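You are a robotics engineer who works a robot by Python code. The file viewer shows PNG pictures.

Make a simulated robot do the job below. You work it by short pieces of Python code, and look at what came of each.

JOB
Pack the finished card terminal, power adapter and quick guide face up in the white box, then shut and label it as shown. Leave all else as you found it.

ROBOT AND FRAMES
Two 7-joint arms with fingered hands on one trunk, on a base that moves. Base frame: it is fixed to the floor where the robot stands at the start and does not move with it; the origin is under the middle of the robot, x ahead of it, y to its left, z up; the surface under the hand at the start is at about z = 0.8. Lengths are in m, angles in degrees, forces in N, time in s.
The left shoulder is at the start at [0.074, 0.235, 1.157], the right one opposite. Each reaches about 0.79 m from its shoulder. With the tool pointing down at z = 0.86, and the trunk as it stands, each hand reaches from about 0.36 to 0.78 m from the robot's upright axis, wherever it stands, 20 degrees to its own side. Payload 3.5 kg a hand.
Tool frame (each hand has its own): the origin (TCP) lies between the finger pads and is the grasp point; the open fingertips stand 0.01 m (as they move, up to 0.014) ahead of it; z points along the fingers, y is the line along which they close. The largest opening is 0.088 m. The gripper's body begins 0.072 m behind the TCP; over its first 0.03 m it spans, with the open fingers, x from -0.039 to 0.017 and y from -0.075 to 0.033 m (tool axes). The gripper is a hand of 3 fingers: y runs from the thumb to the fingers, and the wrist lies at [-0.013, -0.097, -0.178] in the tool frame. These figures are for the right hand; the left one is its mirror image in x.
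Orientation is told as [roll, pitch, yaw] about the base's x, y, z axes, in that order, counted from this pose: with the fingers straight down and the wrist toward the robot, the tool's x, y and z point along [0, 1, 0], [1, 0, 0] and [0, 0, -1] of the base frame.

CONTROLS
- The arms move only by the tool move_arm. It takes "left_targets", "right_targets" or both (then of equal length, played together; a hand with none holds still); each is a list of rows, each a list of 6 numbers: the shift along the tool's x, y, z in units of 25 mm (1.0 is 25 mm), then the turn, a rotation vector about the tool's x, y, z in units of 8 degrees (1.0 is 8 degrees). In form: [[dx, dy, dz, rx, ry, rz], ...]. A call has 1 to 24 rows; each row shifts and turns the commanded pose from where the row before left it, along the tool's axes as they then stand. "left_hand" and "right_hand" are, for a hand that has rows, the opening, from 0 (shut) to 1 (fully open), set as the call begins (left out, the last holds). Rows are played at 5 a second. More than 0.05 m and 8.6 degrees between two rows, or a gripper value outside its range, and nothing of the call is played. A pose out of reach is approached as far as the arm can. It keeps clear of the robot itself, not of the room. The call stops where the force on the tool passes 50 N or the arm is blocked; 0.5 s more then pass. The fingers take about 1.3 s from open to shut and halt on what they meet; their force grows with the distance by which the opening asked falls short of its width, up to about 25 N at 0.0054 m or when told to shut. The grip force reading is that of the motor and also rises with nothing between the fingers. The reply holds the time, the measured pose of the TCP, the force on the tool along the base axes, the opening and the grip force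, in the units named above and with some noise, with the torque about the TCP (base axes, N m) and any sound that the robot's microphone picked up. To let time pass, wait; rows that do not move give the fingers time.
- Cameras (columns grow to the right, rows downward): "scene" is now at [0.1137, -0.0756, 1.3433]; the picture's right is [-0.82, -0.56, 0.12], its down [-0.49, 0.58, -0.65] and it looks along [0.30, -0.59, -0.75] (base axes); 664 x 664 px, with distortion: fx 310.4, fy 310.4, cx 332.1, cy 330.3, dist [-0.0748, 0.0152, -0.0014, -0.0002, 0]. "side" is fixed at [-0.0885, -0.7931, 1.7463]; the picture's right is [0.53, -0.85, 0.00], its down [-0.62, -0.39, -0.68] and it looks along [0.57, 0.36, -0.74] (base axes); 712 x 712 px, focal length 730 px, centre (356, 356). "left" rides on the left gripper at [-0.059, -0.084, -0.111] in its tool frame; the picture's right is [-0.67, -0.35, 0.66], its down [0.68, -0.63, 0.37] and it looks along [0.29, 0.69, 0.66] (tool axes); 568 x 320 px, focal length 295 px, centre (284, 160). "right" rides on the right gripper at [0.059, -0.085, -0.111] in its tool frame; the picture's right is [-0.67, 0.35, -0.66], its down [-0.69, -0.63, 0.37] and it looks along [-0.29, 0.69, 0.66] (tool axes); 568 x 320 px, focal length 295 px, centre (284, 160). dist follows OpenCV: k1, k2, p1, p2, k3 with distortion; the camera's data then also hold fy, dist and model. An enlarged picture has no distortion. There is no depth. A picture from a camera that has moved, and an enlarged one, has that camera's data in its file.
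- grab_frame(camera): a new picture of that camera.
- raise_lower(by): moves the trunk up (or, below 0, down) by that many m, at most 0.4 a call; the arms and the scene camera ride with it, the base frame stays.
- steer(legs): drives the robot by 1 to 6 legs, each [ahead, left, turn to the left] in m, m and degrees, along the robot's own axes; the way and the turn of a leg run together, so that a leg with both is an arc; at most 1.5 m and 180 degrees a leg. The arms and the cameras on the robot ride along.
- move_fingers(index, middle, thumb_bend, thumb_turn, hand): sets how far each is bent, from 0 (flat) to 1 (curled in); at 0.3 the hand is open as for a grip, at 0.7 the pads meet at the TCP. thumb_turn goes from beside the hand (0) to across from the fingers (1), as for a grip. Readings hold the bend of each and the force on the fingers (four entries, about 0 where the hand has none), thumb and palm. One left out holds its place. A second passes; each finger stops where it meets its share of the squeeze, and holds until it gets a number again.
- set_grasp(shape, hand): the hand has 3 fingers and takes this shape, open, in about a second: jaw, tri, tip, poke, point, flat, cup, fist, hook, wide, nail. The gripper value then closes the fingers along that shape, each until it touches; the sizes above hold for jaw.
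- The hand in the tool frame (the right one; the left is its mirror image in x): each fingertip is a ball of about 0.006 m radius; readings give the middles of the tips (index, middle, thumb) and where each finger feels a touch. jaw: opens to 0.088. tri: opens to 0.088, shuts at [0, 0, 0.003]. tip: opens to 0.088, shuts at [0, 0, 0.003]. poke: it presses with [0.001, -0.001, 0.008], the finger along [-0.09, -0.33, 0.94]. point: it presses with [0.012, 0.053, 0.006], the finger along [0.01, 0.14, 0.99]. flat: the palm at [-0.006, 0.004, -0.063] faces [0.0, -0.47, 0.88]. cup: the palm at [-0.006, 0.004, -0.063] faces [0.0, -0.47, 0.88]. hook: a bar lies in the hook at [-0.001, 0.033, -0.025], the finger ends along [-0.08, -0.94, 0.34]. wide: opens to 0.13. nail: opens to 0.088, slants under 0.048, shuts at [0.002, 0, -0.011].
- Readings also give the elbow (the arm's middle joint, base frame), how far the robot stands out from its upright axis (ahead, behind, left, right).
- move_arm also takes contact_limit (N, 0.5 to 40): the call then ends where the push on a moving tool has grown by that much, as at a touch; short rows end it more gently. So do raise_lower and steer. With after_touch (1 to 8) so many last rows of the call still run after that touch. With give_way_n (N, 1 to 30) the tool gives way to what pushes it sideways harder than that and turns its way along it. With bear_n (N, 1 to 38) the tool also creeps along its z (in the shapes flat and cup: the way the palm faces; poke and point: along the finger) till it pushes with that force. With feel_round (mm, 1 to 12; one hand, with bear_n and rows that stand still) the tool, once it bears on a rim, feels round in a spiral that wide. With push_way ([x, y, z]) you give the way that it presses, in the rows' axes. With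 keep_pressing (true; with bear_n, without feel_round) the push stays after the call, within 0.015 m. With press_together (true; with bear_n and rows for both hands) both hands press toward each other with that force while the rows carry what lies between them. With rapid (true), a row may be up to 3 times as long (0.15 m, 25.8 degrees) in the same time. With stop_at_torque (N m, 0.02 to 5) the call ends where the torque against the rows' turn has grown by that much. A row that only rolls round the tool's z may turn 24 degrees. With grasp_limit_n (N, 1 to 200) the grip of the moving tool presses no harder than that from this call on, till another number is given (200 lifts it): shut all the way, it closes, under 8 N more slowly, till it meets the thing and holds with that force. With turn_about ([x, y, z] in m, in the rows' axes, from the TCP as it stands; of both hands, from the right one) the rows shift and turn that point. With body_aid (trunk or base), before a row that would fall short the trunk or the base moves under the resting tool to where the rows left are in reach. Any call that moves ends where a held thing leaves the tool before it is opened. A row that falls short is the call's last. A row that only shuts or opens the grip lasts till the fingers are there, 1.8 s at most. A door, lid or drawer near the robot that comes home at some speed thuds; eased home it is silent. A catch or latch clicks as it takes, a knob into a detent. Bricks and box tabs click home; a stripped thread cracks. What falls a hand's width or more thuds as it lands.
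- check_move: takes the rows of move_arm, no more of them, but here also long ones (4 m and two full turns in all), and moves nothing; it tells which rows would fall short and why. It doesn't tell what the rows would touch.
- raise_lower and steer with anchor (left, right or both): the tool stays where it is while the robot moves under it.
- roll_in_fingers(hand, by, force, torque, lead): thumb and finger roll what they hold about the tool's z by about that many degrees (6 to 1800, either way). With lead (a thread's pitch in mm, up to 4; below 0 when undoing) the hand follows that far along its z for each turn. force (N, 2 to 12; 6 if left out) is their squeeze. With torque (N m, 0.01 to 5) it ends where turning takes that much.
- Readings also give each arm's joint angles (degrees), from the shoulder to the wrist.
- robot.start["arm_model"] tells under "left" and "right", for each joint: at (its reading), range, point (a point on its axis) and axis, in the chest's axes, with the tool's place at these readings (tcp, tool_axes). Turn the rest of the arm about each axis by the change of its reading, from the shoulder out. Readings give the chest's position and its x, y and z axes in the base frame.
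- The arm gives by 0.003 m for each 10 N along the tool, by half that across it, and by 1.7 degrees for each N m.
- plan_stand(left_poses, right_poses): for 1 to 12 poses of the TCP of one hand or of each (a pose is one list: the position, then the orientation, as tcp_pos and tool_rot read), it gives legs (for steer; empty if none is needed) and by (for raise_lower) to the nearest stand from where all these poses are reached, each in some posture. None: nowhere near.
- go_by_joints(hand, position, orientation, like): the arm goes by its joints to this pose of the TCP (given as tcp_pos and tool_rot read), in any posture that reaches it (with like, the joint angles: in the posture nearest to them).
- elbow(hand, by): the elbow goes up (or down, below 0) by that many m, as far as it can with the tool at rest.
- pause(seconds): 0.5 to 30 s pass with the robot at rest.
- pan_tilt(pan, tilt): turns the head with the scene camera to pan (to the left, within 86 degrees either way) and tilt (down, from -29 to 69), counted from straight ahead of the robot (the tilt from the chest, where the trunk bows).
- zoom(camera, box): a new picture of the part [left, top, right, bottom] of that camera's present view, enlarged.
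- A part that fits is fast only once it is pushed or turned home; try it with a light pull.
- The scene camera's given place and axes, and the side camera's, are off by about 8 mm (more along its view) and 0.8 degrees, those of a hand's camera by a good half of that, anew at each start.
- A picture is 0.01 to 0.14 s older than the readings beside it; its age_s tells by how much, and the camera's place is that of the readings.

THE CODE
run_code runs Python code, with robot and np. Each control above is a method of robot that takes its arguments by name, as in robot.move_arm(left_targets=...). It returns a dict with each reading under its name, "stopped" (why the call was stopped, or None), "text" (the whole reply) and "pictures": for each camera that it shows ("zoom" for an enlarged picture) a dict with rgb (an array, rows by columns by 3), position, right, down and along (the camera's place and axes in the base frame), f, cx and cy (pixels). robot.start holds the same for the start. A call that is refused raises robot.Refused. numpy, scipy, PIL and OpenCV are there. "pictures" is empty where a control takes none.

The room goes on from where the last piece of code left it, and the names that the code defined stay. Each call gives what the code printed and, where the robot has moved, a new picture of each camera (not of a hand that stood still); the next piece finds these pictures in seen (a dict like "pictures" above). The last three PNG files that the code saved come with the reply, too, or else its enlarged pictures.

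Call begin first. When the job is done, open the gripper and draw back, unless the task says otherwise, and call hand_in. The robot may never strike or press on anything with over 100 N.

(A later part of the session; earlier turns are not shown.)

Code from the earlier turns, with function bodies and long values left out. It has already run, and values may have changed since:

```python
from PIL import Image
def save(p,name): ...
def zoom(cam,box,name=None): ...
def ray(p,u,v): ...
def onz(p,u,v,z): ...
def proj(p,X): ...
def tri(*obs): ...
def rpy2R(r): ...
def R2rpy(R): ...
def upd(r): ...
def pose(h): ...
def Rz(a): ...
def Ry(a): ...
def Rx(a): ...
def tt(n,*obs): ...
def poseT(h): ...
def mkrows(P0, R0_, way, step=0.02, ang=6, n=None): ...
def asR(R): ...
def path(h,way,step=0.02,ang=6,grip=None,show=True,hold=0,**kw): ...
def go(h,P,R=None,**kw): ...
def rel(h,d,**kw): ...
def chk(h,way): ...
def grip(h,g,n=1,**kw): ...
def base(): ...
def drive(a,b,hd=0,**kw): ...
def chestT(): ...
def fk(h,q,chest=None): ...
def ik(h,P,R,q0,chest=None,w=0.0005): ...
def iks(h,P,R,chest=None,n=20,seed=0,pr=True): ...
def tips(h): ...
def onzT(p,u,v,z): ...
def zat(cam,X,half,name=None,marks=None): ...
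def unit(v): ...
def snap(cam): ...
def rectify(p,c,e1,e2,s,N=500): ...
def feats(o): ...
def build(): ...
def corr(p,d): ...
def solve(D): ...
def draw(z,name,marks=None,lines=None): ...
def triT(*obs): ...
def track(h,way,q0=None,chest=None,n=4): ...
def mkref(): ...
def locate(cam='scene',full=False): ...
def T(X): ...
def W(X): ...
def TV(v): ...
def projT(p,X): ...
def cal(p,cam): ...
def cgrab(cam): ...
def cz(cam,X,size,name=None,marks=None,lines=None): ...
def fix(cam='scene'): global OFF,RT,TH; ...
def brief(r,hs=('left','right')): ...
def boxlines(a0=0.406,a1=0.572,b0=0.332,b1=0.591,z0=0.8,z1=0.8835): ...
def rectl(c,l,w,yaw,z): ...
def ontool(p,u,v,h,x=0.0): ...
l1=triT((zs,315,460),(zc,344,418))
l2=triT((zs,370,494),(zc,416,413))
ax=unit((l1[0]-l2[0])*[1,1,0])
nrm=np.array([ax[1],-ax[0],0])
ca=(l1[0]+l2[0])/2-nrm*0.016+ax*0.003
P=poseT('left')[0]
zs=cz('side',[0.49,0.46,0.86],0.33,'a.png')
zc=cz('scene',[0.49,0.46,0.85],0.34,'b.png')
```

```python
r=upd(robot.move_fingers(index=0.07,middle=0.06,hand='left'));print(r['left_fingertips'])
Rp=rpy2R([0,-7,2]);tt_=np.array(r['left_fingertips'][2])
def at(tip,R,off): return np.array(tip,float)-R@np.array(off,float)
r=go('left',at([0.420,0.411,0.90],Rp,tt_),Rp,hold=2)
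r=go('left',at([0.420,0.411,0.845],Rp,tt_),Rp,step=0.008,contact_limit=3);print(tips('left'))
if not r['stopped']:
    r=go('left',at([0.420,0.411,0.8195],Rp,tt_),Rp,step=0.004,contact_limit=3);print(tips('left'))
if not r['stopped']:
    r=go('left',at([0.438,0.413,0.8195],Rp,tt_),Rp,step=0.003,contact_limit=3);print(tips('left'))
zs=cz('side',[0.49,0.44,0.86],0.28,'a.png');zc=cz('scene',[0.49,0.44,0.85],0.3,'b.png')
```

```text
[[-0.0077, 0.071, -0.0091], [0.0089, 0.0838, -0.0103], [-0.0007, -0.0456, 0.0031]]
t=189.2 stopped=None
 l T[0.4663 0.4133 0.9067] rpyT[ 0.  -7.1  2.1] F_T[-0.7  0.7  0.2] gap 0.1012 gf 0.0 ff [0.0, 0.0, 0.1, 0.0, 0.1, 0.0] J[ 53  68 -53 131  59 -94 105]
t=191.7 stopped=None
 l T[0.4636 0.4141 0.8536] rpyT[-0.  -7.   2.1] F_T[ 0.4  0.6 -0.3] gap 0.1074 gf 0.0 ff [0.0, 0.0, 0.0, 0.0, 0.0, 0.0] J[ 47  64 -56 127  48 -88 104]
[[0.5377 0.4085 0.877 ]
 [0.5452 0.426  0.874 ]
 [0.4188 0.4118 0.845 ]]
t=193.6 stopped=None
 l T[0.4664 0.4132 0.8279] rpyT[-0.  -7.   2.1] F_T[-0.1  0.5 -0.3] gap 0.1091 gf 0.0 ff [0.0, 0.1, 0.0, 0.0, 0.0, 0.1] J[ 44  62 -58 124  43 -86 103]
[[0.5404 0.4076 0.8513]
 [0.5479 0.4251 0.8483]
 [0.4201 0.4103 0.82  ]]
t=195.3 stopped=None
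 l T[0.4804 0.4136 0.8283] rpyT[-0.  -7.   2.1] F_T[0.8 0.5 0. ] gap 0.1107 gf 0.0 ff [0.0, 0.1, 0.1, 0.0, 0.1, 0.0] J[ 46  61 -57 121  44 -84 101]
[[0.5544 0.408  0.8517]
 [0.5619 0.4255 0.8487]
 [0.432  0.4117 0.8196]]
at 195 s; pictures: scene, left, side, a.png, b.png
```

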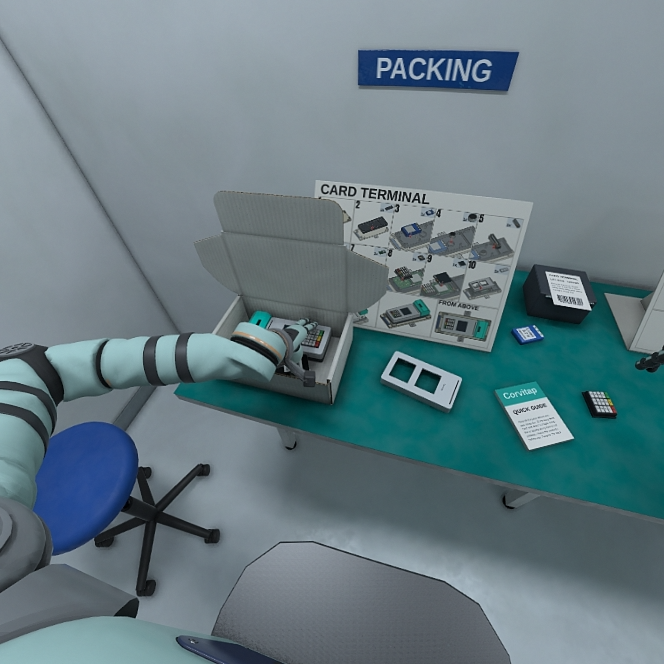

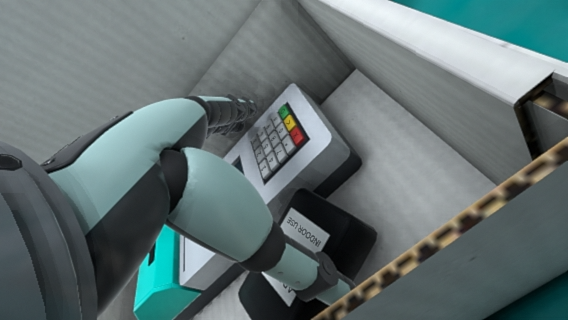

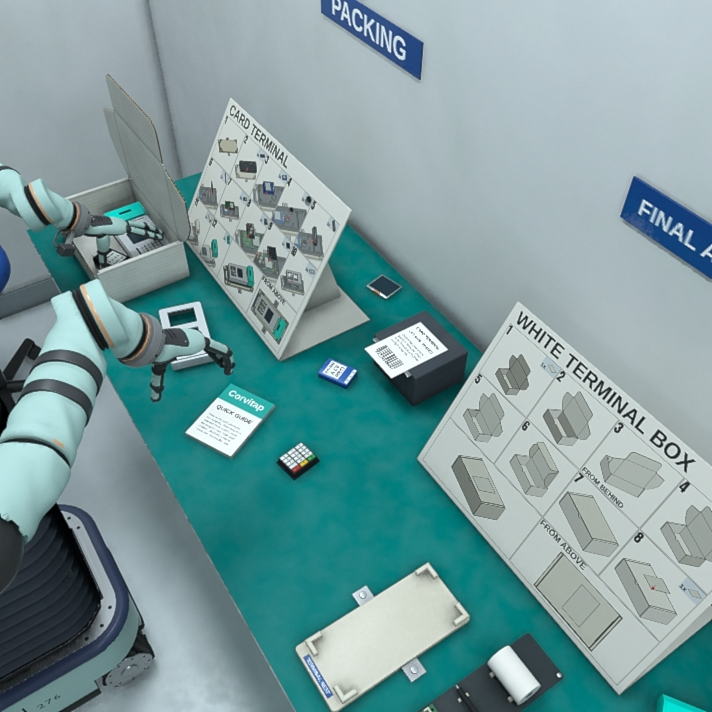

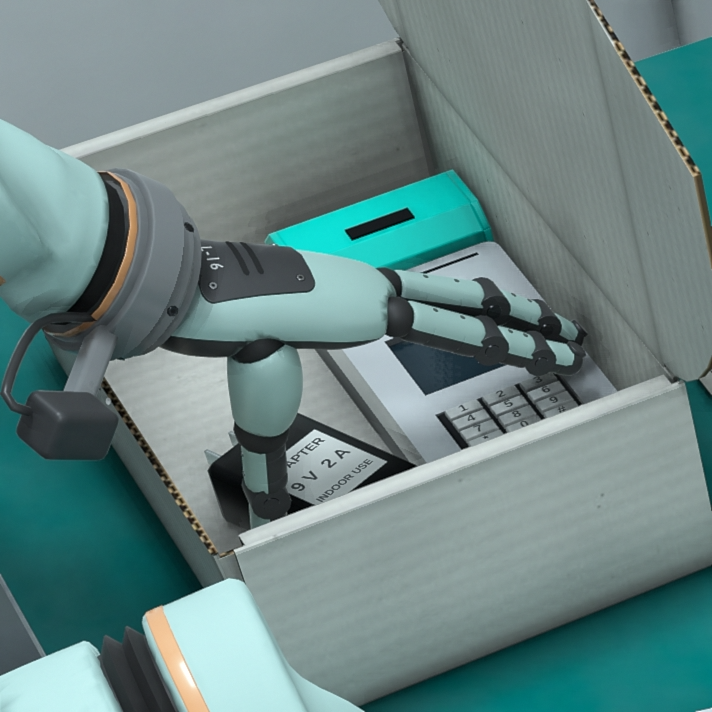

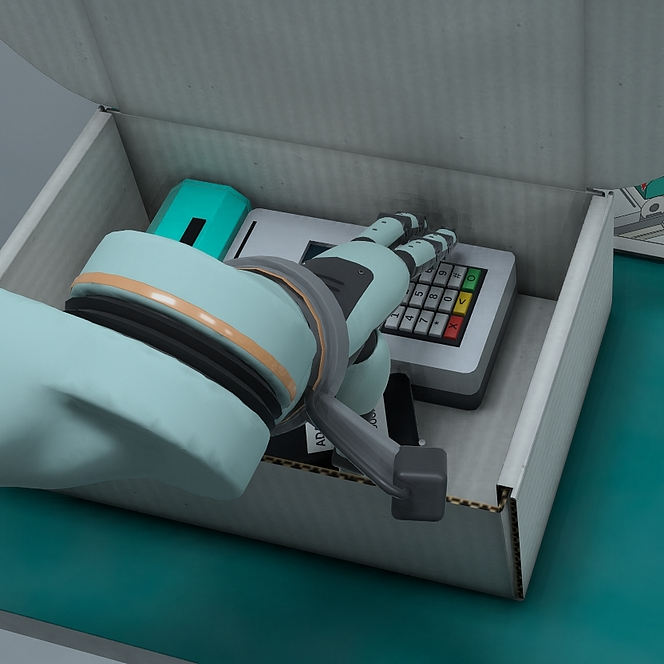

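```python
r=rel('left',[0.0,0.03,0],step=0.004,contact_limit=3);print(tips('left'))
r=upd(robot.move_fingers(thumb_bend=0.62,hand='left'));print(tips('left'),r['left_finger forces'])
r=upd(robot.pause(seconds=1));print(tips('left'),r['left_finger forces'])
zs=cz('side',[0.49,0.44,0.86],0.28,'a.png');zc=cz('scene',[0.49,0.44,0.85],0.3,'b.png')
```

```text
t=197.4 stopped=None
 l T[0.4821 0.4445 0.8281] rpyT[-0.  -7.   2.1] F_T[-0.3 -0.5  0. ] gap 0.1127 gf 0.0 ff [0.0, 0.0, 0.1, 0.0, 0.2, 0.0] J[ 44  66 -56 121  43 -77  97]
[[0.5562 0.4389 0.8515]
 [0.5612 0.456  0.846 ]
 [0.4326 0.4454 0.8213]]
[[0.554  0.438  0.8513]
 [0.5598 0.4549 0.8481]
 [0.4427 0.4361 0.8191]] [0.0, 0.0, 0.0, 0.1, 1.8, 0.0]
[[0.5543 0.438  0.8511]
 [0.5598 0.456  0.8479]
 [0.443  0.4361 0.8189]] [0.1, 0.0, 0.0, 0.0, 1.7, 0.0]
at 200 s; pictures: scene, left, side, a.png, b.png
```

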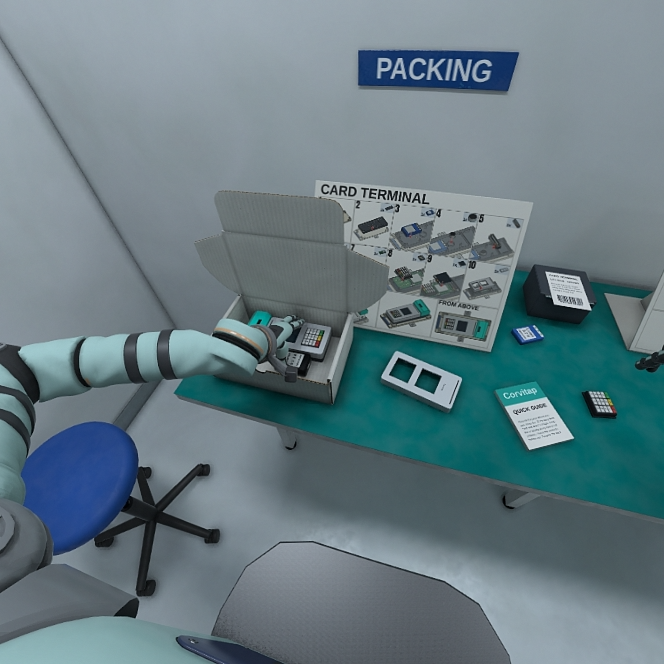

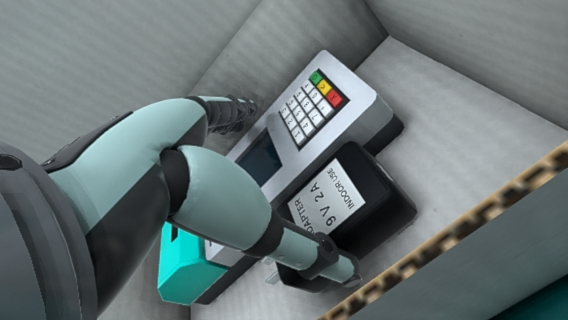

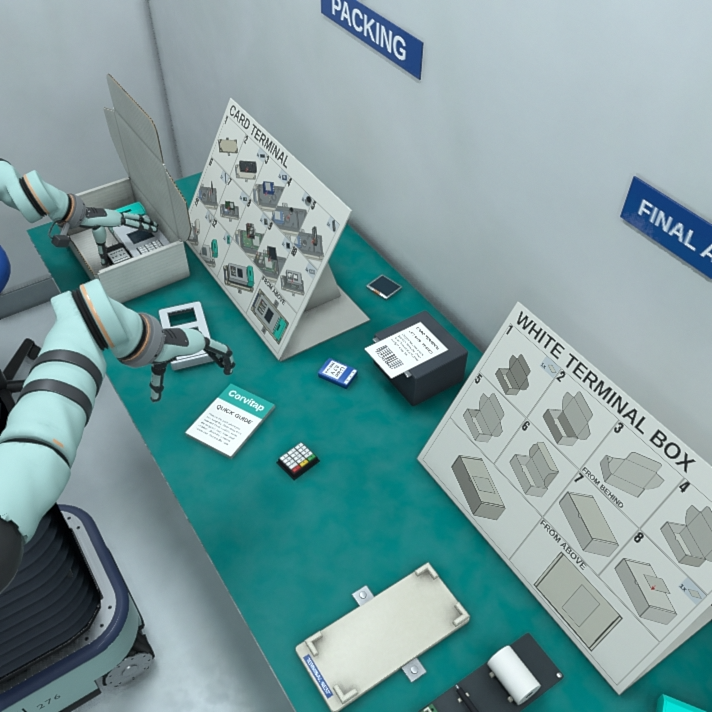

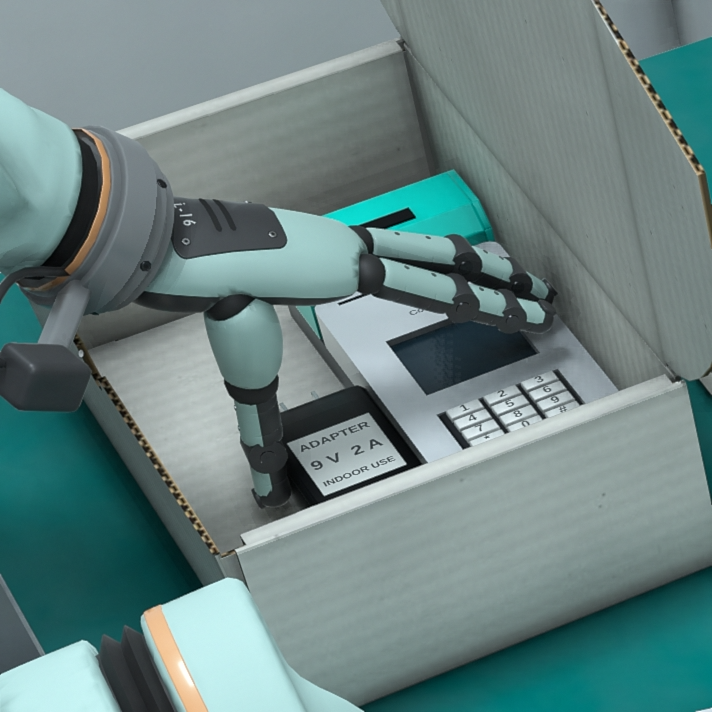

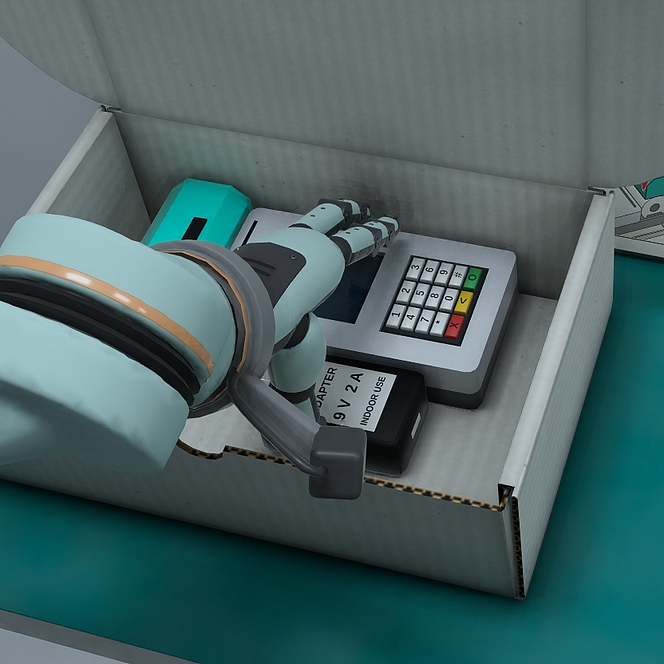

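```python
r=rel('left',[-0.010,0,0.002],step=0.005,show=False)
r=rel('left',[0,0,0.08],step=0.01,contact_limit=4,show=False)
r=go('left',[0.45,0.44,1.0],[0,0,-10],show=False)
zb=cz('scene',[0.5,0.46,0.84],0.33,'c.png')
r=upd(robot.set_grasp(shape='wide',hand='left'))
r=drive(0.0,-0.25,0)
upd(robot.pan_tilt(pan=15,tilt=45));fix();print(base())
G=np.array([0.4863,-0.035,0.806])
r=go('left',[G[0],G[1],0.88],[0,0,-63],grip=0.86,hold=3);print(r['left_fingertips'])
z=cz('side',G,0.25,'a.png',tips('left'),[rectl(G,0.121,0.09,27,0.806)]);z=cz('scene',G,0.25,'b.png',tips('left'),[rectl(G,0.121,0.09,27,0.806)])
```

```text
base (array([-0.0001, -0.2425]), np.float64(0.056986626436550836)) [0.544, 0.264, 0.568, 0.602]
t=209.8 stopped=None
 l T[ 0.4608 -0.0058  1.0025] rpyT[ -0.2   0.2 -11.5] F_T[-0.1  0.3 -0.6] gap 0.1300 gf 0.1 ff [0.0, 0.0, 0.0, 0.0, 0.1, 0.0] J[ 63  84 -46 131  90 -83  80]
 r T[ 0.4225 -0.5409  1.0024] rpyT[ 0.2  0.  -0. ] F_T[ 0.5  0.4 -0.1] gap 0.0830 gf 0.0 ff [0.1, 0.0, 0.1, 0.1, 0.0, 0.1] J[ 36  97 -21 137  90 -80  85]
world->odo shift [-0.0001  0.0032  0.0002] turn 0.02 n [458, 318] rms 0.2
(array([ 0.    , -0.2455]), np.float64(0.03261442849793639))
t=213.9 stopped=None
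 l T[ 0.4863 -0.0357  0.8811] rpyT[  0.2   0.  -63.1] F_T[-0.   0.1  0.4] gap 0.1111 gf 0.1 ff [0.0, 0.1, 0.0, 0.1, 0.0, 0.1] J[ 50  68 -47 107 105 -62  -5]
[[-0.0045, 0.0616, -0.005], [0.0088, 0.062, -0.0029], [-0.0001, -0.0611, -0.0047]]
at 214 s; pictures: scene, right, left, side, c.png, a.png, b.png
```

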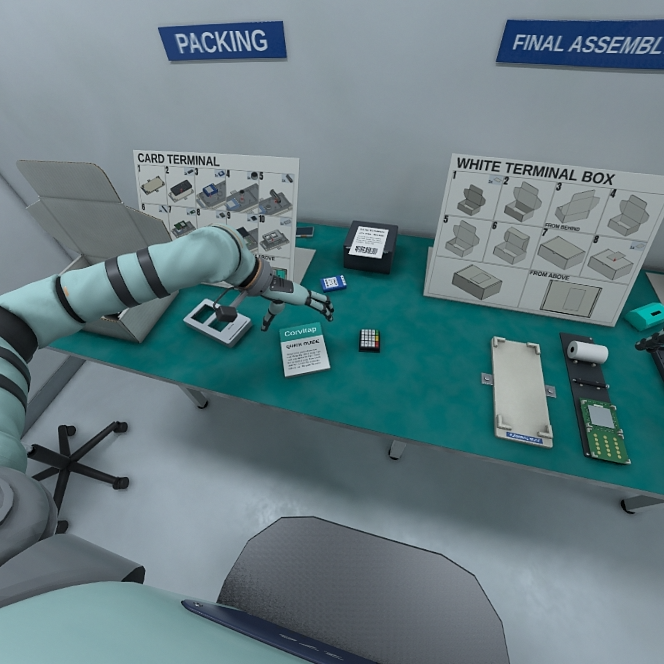

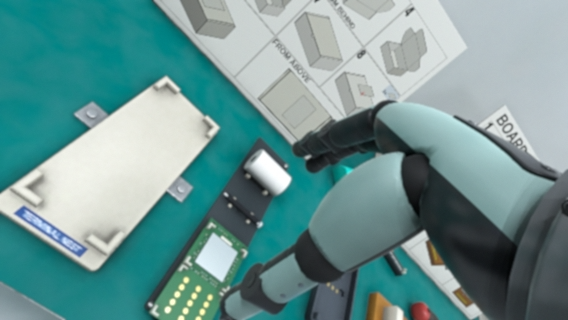

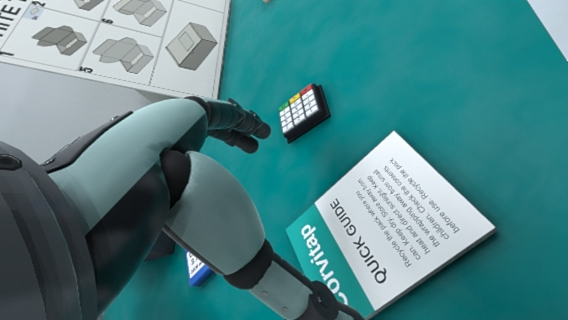

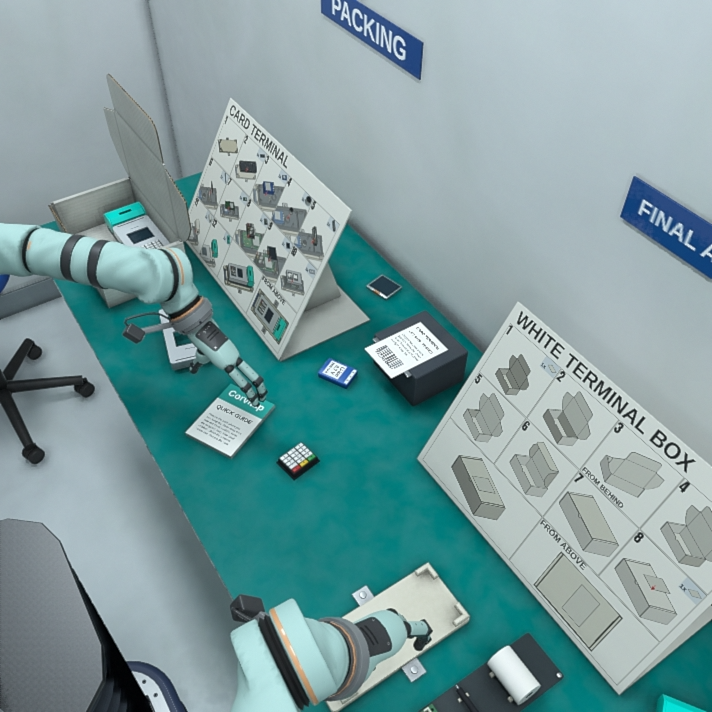

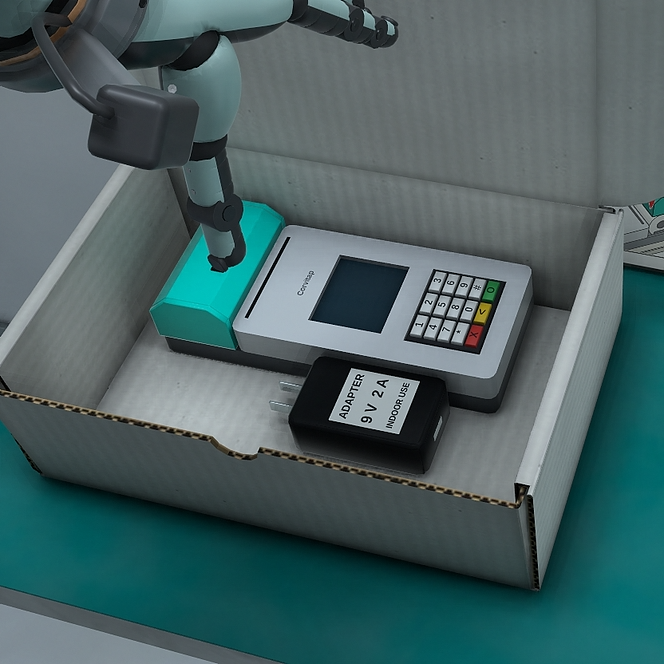

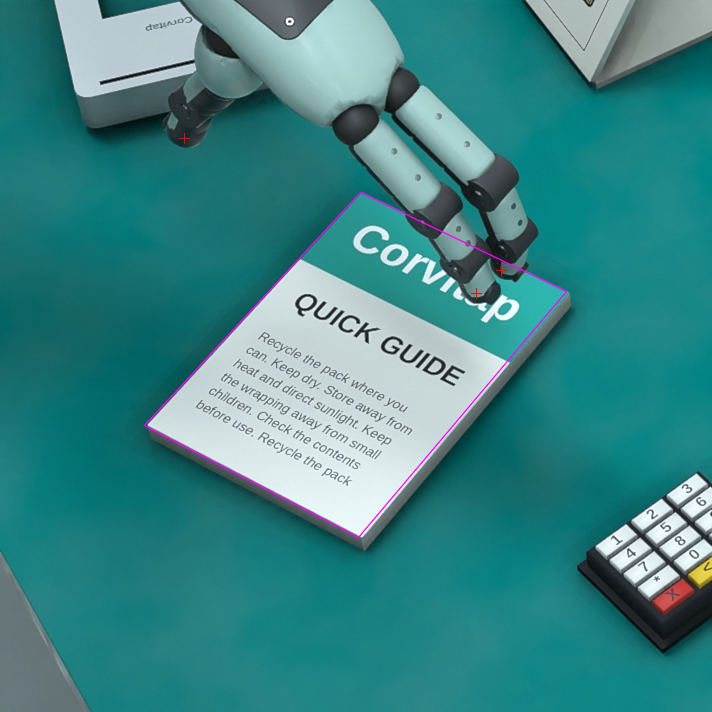

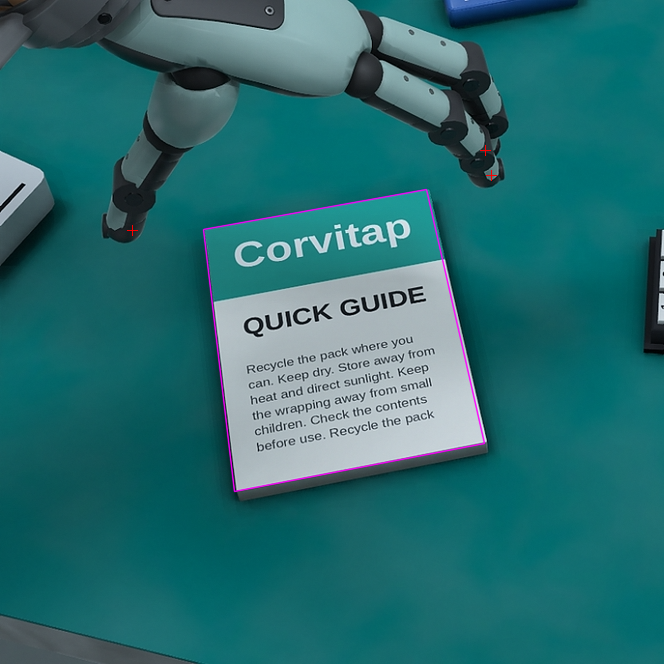

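```python
r=go('left',[G[0],G[1],0.83],[0,0,-63],grip=0.78,step=0.012,hold=3);print(r['left_fingertips'])
r=go('left',[G[0],G[1],0.797],step=0.003,contact_limit=2.5);print(r['left_fingertips'],r.get('left_touch'));print(tips('left'))
z=cz('side',G,0.2,'a.png',tips('left'));z=cz('scene',G,0.2,'b.png',tips('left'))
```

```text
t=215.5 stopped=None
 l T[ 0.4868 -0.0345  0.8299] rpyT[  0.2   0.  -63.1] F_T[-0.4 -0.8  0.5] gap 0.1017 gf 0.0 ff [0.0, 0.0, 0.0, 0.0, 0.0, 0.0] J[ 46  64 -48 103 100 -58 -10]
[[-0.0045, 0.0563, -0.0021], [0.0091, 0.0558, 0.0], [0.0004, -0.056, -0.0029]]
t=218.0 stopped=stopped in row 10 (left hand): the force on the tool changed by as much as was asked; the commanded pose now lies on the row's line, as far along as the tool got
 l T[ 0.4845 -0.0354  0.8064] rpyT[ -0.3   0.2 -63. ] F_T[-0.2 -0.5  0.9] gap 0.1018 gf 0.0 ff [0.1, 0.0, 0.0, 0.1, 0.1, 0.0] J[ 44  62 -49 101  99 -56 -12]
[[-0.0045, 0.0563, -0.0021], [0.0091, 0.0558, 0.0], [0.0004, -0.056, -0.0029]] None
[[ 0.5061 -0.0876  0.8083]
 [ 0.5179 -0.0809  0.8062]
 [ 0.4594  0.0147  0.8095]]
at 218 s; pictures: scene, left, side, a.png, b.png
```

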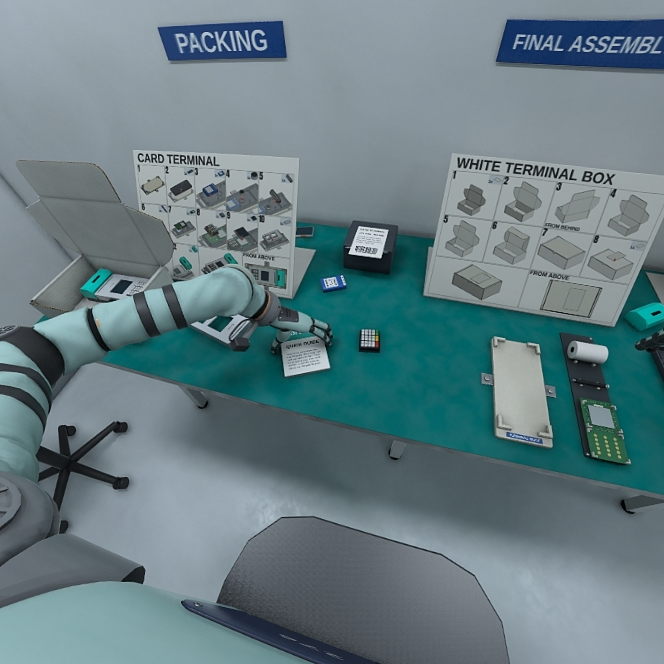

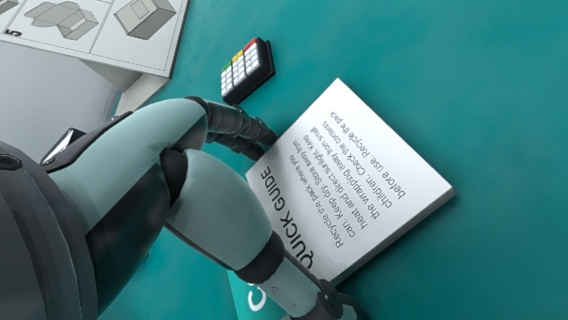

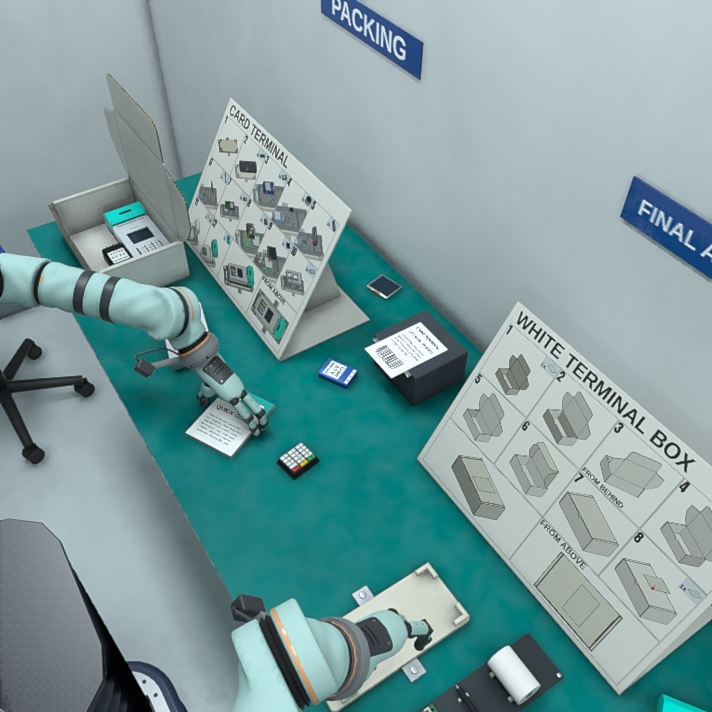

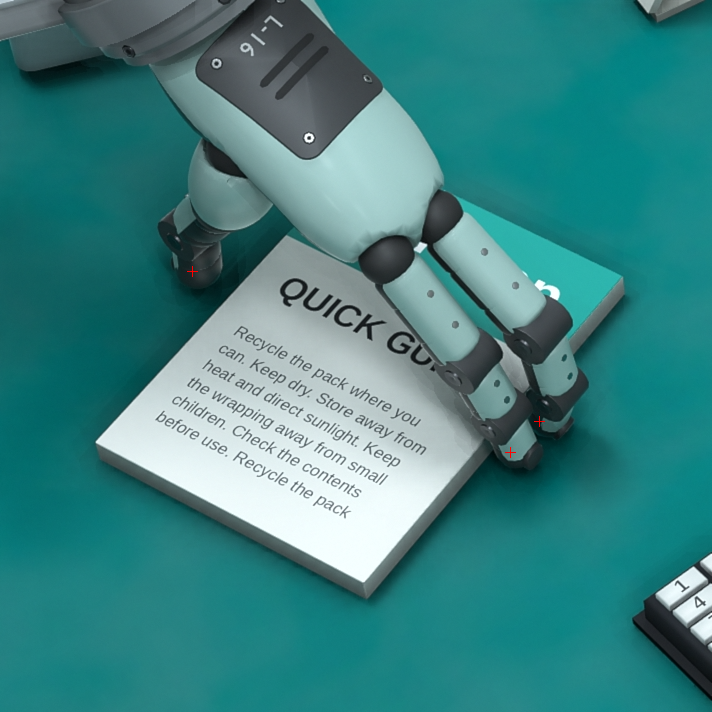

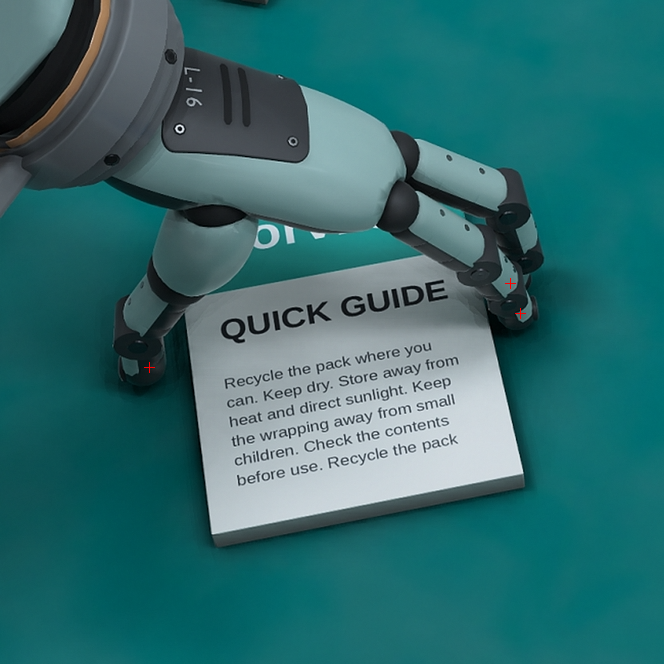

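```python
r=go('left',[G[0]-0.0005,G[1],0.8062],[0,-1.4,-63],hold=2)
r=grip('left',0.78,n=5,bear_n=3);print(tips('left'))
r=grip('left',0.5,n=10,bear_n=2,grasp_limit_n=10);print(r['left_fingertips'],r.get('left_touch'));print(tips('left'))
z=cz('side',G,0.2,'a.png',tips('left'));z=cz('scene',G,0.2,'b.png',tips('left'))
```

```text
t=218.7 stopped=None
 l T[ 0.4878 -0.0357  0.8065] rpyT[  0.3  -1.4 -62.9] F_T[0.7 0.1 0. ] gap 0.1018 gf 0.1 ff [0.0, 0.1, 0.0, 0.0, 0.0, 0.1] J[ 43  62 -48 101  99 -54 -14]
t=220.2 stopped=None
 l T[ 0.4871 -0.0353  0.8035] rpyT[  0.4  -1.5 -63. ] F_T[ 0.8 -1.6  4.4] gap 0.0964 gf 0.1 ff [0.0, 0.6, 0.1, 0.0, 3.2, 0.0] J[ 43  62 -48 101  98 -54 -14]
[[ 0.5086 -0.0875  0.807 ]
 [ 0.5208 -0.0819  0.8044]
 [ 0.4607  0.0169  0.8047]]
t=222.7 stopped=None
 l T[ 0.4857 -0.034   0.8099] rpyT[  0.4  -1.3 -63.1] F_T[ 0.9 -1.2  1.4] gap 0.0844 gf 10.1 ff [6.8, 4.5, 0.1, 0.1, 9.9, 0.0] J[ 43  63 -48 101  99 -55 -13]
[[-0.0049, 0.0475, 0.003], [0.0089, 0.0475, 0.0029], [0.0004, -0.0493, 0.0014]] [[-0.0046, 0.0439, 0.0026], [0.0084, 0.0441, 0.0029], [-0.0004, -0.0461, 0.0002]]
[[ 0.5029 -0.0786  0.8079]
 [ 0.5152 -0.0724  0.8081]
 [ 0.4638  0.0101  0.8074]]
at 223 s; pictures: scene, left, side, a.png, b.png
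```

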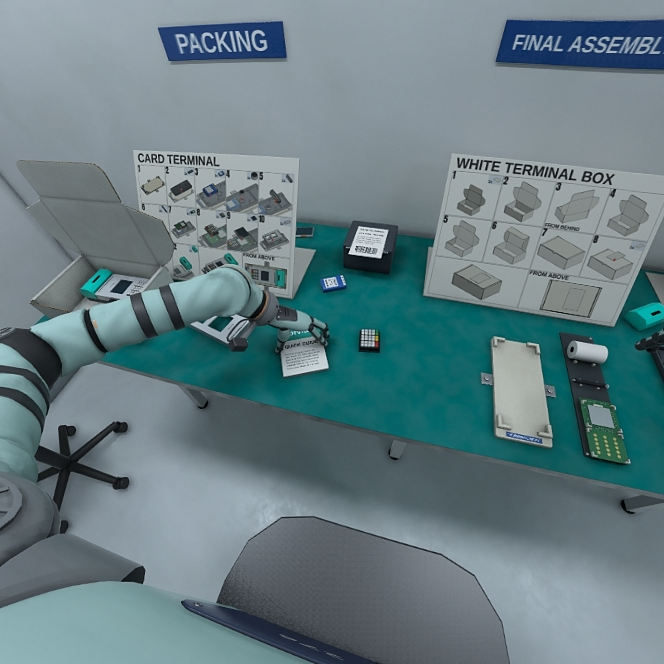

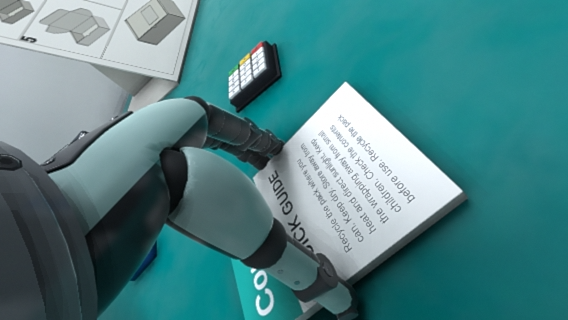

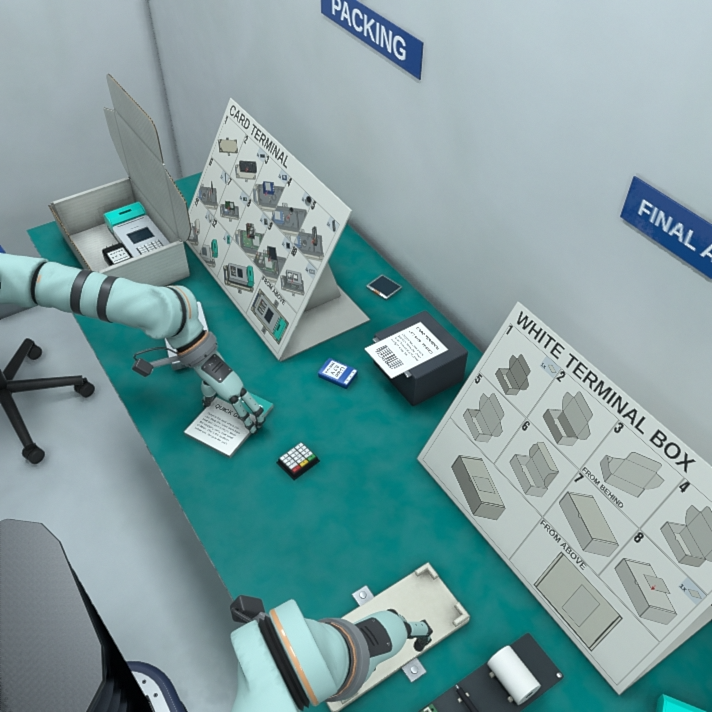

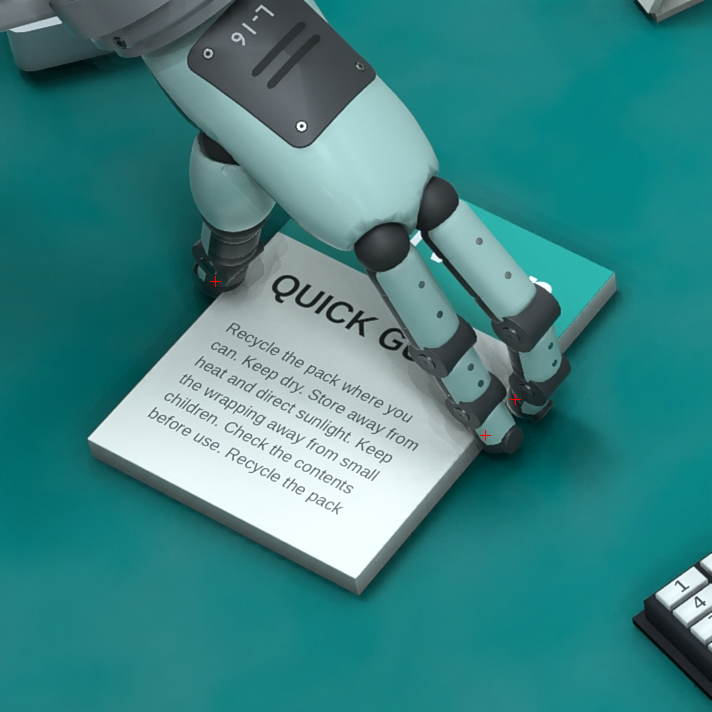

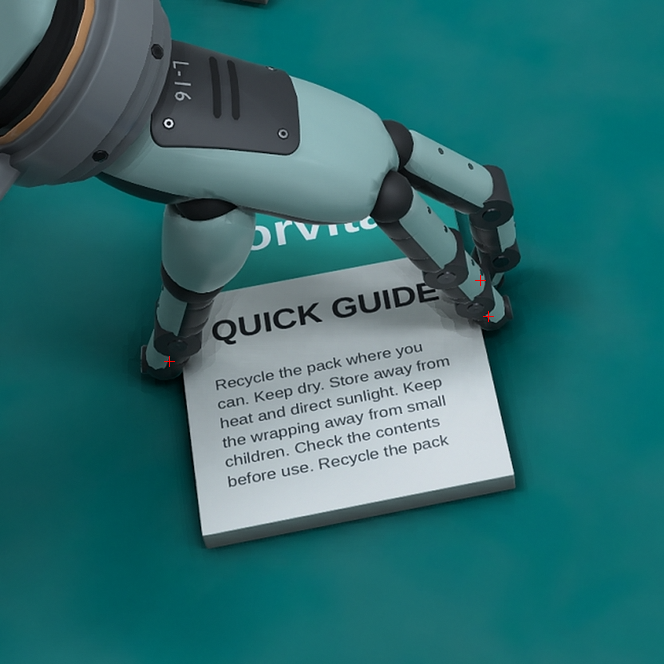

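```python
r=rel('left',[0,0,0.015],step=0.004,hold=4);print(r['left_fingertips'],r.get('left_touch'))
r=upd(robot.pause(seconds=2));brief(r,('left',));print(r['left_fingertips'],r.get('left_touch'))
z=cz('side',G,0.2,'a.png',tips('left'));z=cz('scene',G,0.2,'b.png',tips('left'))
```

```text
t=224.3 stopped=None
 l T[ 0.4854 -0.035   0.8224] rpyT[  0.2  -1.4 -63. ] F_T[ 0.6 -0.4 -0.7] gap 0.0843 gf 9.6 ff [6.3, 4.1, 0.0, 0.0, 9.8, 0.0] J[ 44  64 -47 103 100 -56 -12]
[[-0.0049, 0.0475, 0.003], [0.0089, 0.0475, 0.0029], [0.0004, -0.0493, 0.0014]] [[-0.0048, 0.0446, 0.0034], [0.0091, 0.044, 0.0026], [0.0009, -0.0467, 0.0011]]
t=226.3 stopped=None
 l T[ 0.4854 -0.035   0.8223] rpyT[  0.2  -1.4 -63. ] F_T[ 0.   0.4 -0.1] gap 0.0843 gf 10.0 ff [6.5, 4.1, 0.0, 0.1, 10.0, 0.0] J[ 44  64 -47 103 100 -56 -12]
[[-0.0049, 0.0475, 0.003], [0.0089, 0.0475, 0.0029], [-0.0005, -0.0506, 0.0012]] [[-0.0054, 0.0451, 0.0025], [0.0094, 0.0444, 0.0025], [-0.0001, -0.0465, 0.0007]]
at 226 s; pictures: scene, left, side, a.png, b.png
```

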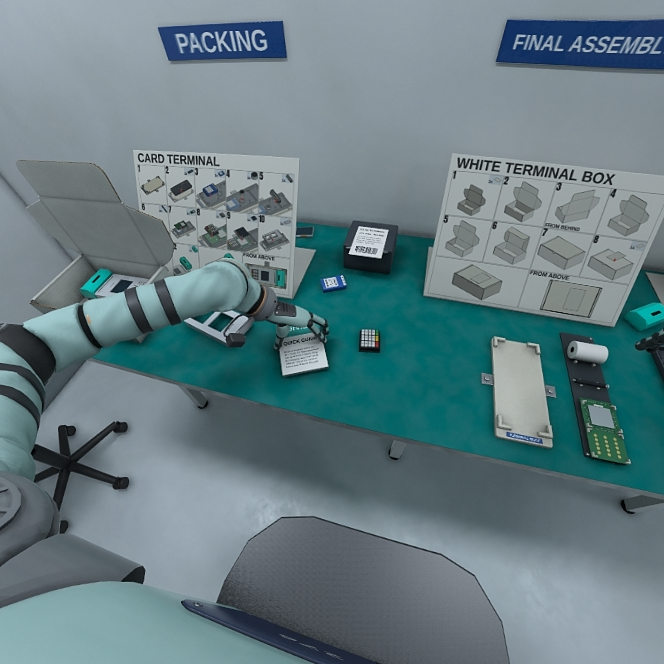

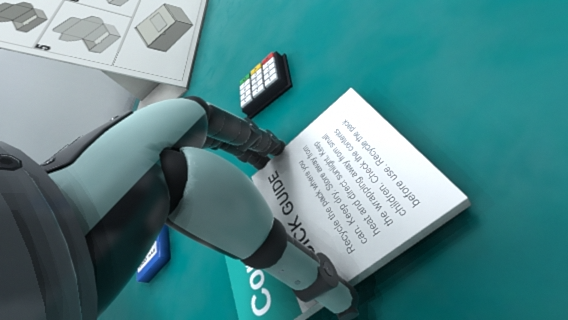

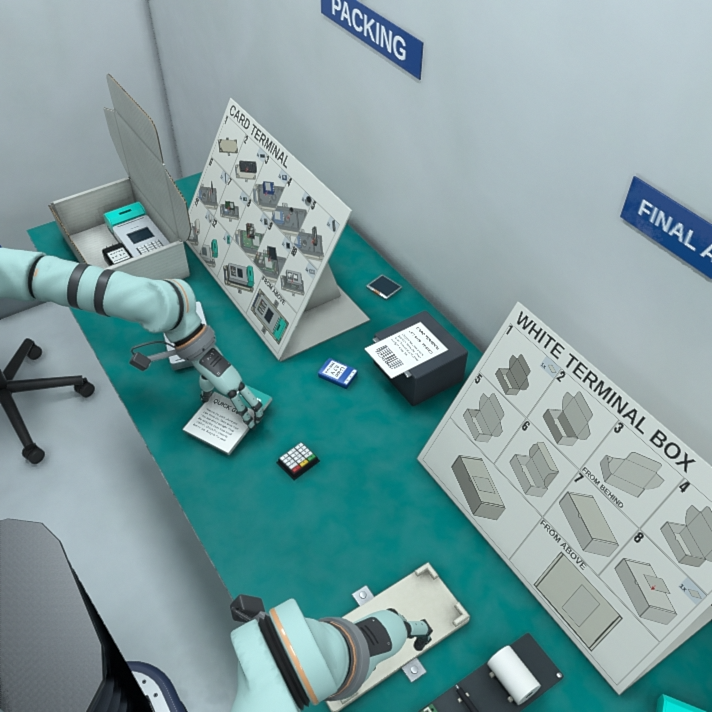

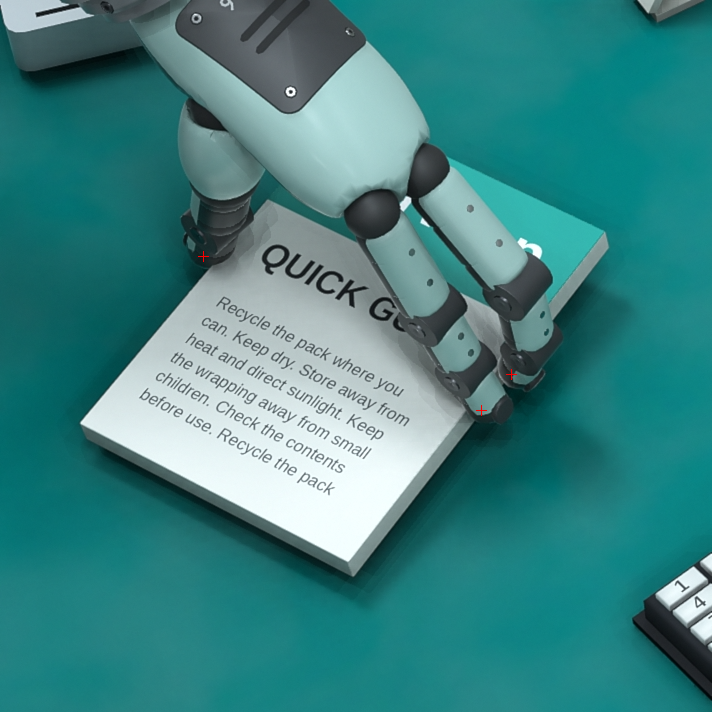

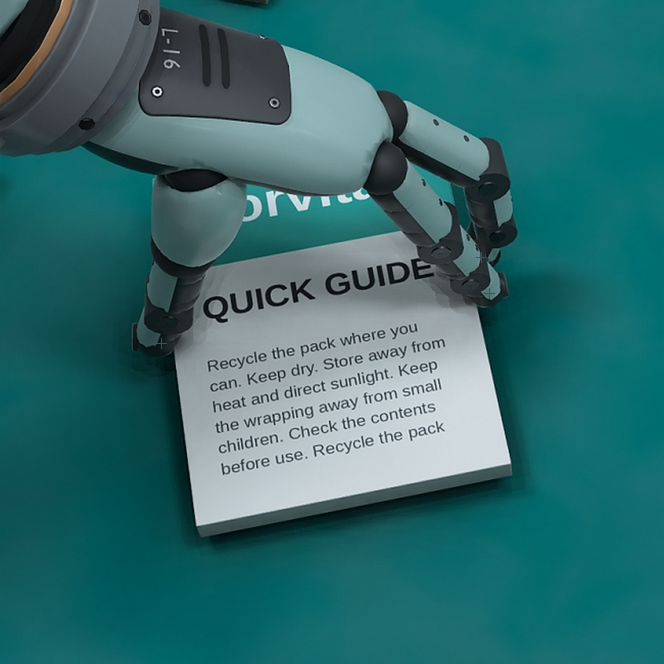

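```python
im0=robot.grab_frame(camera='left')['pictures']['left']['rgb']
r=go('left',[0.485,-0.035,0.86],step=0.007)
r=go('left',[0.47,-0.03,0.87],[0,-1.4,2],ang=4)
r=upd(robot.pause(seconds=1));brief(r,('left',));print(r['left_fingertips'],r.get('left_touch'))
im1=robot.grab_frame(camera='left')['pictures']['left']['rgb']
Image.fromarray(np.vstack([im0,im1]).astype(np.uint8)).save('a.png')
```

```text
t=228.0 stopped=None
 l T[ 0.4856 -0.0342  0.8613] rpyT[  0.2  -1.4 -63. ] F_T[-1.4  0.1 -0.6] gap 0.0832 gf 10.0 ff [6.5, 4.2, 0.0, 0.1, 10.1, 0.0] J[ 47  67 -46 106 104 -58  -8]
t=230.5 stopped=stopped in row 11 (left hand): the held thing left the tool; the commanded pose is now the measured one
 l T[ 0.4778 -0.0323  0.8671] rpyT[ -0.2  -1.2 -26.3] F_T[-0.5  0.1 -0.3] gap 0.0706 gf 0.1 ff [0.0, 0.0, 0.1, 0.0, 0.0, 0.1] J[ 43  69 -46 121  67 -66  56]
t=231.5 stopped=None
 l T[ 0.4779 -0.0327  0.8667] rpyT[ -0.2  -1.2 -26.3] F_T[-0.2 -0.4 -0.6] gap 0.0654 gf 0.0 ff [0.0, 0.0, 0.0, 0.0, 0.1, 0.0] J[ 43  68 -46 121  67 -66  56]
[[-0.0052, 0.0401, 0.0039], [0.0083, 0.0377, 0.0036], [-0.0007, -0.037, 0.003]] None
at 232 s; pictures: scene, left, side, a.png
```

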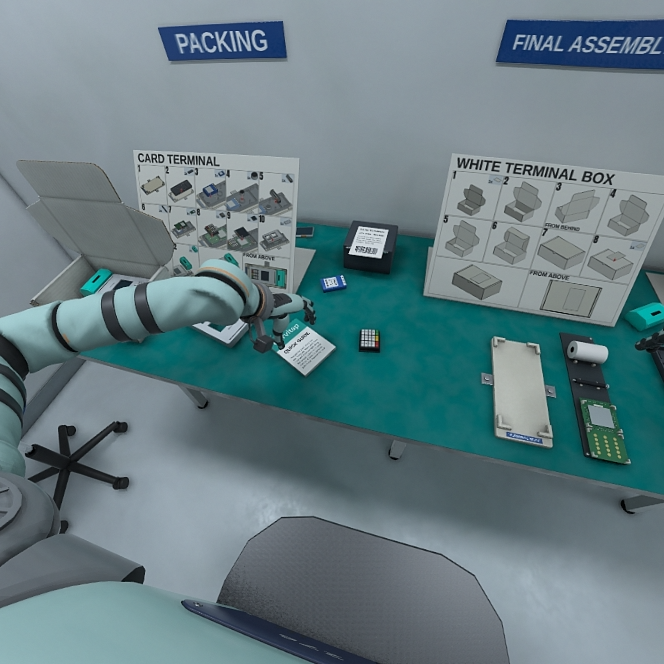

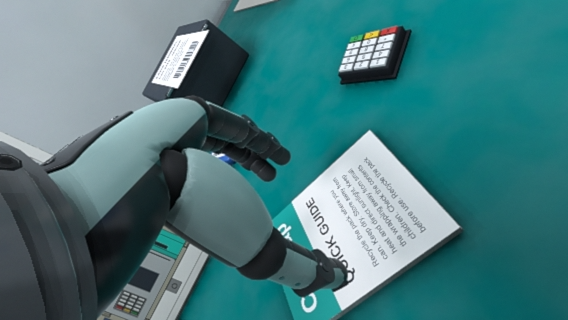

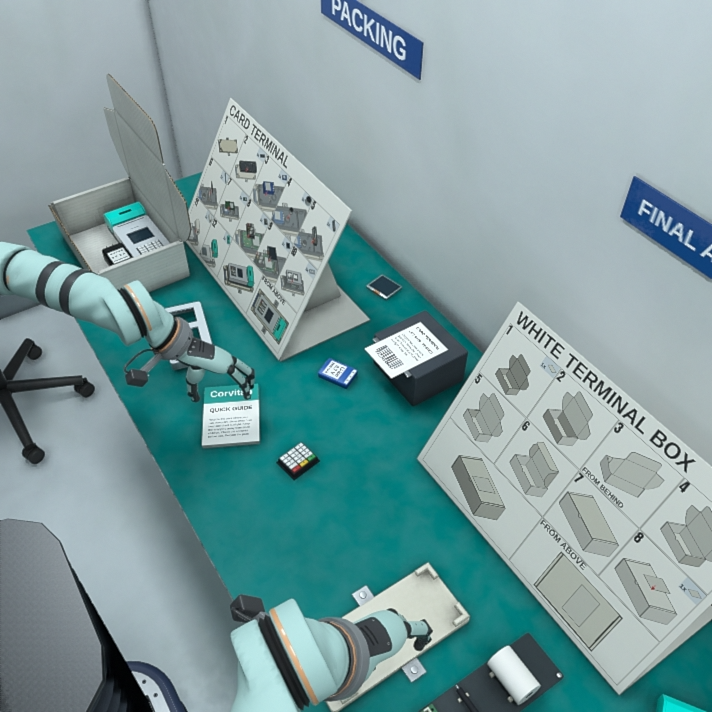

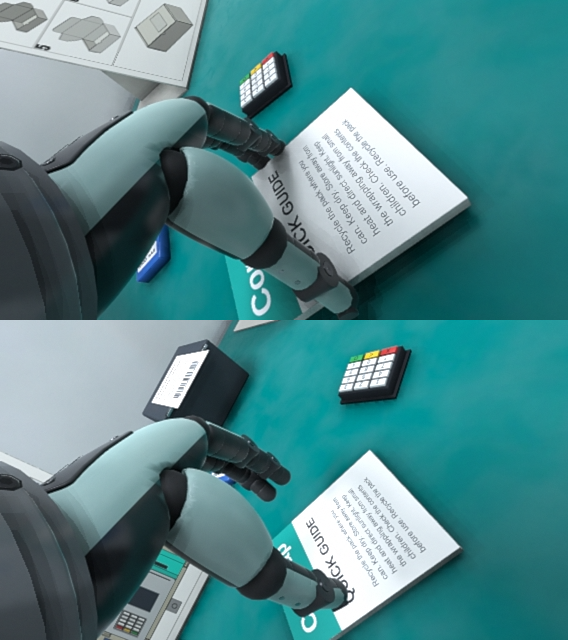

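```python
r=go('left',[0.47,0.0,0.95],[0,0,-45],grip=0.8,show=False)
r=drive(-0.09,-0.25,0);fix();print(base())
zs=cz('side',[0.44,-0.03,0.8],0.3,'a.png');zc=cz('scene',[0.44,-0.03,0.8],0.3,'b.png')
```

```text
base (array([-0.0882, -0.2494]), np.float64(-0.2673855715020643)) [0.526, 0.255, 0.58, 0.6]
t=234.5 stopped=None
 l T[ 0.3785 -0.0079  0.9535] rpyT[ -0.   -0.2 -45.4] F_T[-0.5 -0.3 -0.1] gap 0.1044 gf 0.0 ff [0.0, 0.0, 0.0, 0.1, 0.0, 0.0] J[ 50  82 -41 119 101 -62  20]
 r T[ 0.3265 -0.5496  1.004 ] rpyT[ 0.1 -0.3 -0.5] F_T[-0.5 -0.2 -0.1] gap 0.0830 gf 0.1 ff [0.0, 0.1, 0.1, 0.0, 0.1, 0.0] J[ 36  97 -21 137  90 -80  85]
world->odo shift [0.0003 0.0001 0.0005] turn -0.0 n [453, 671] rms 0.18
(array([-0.0885, -0.2495]), np.float64(-0.26554520057289466))
at 235 s; pictures: scene, right, left, side, a.png, b.png
```

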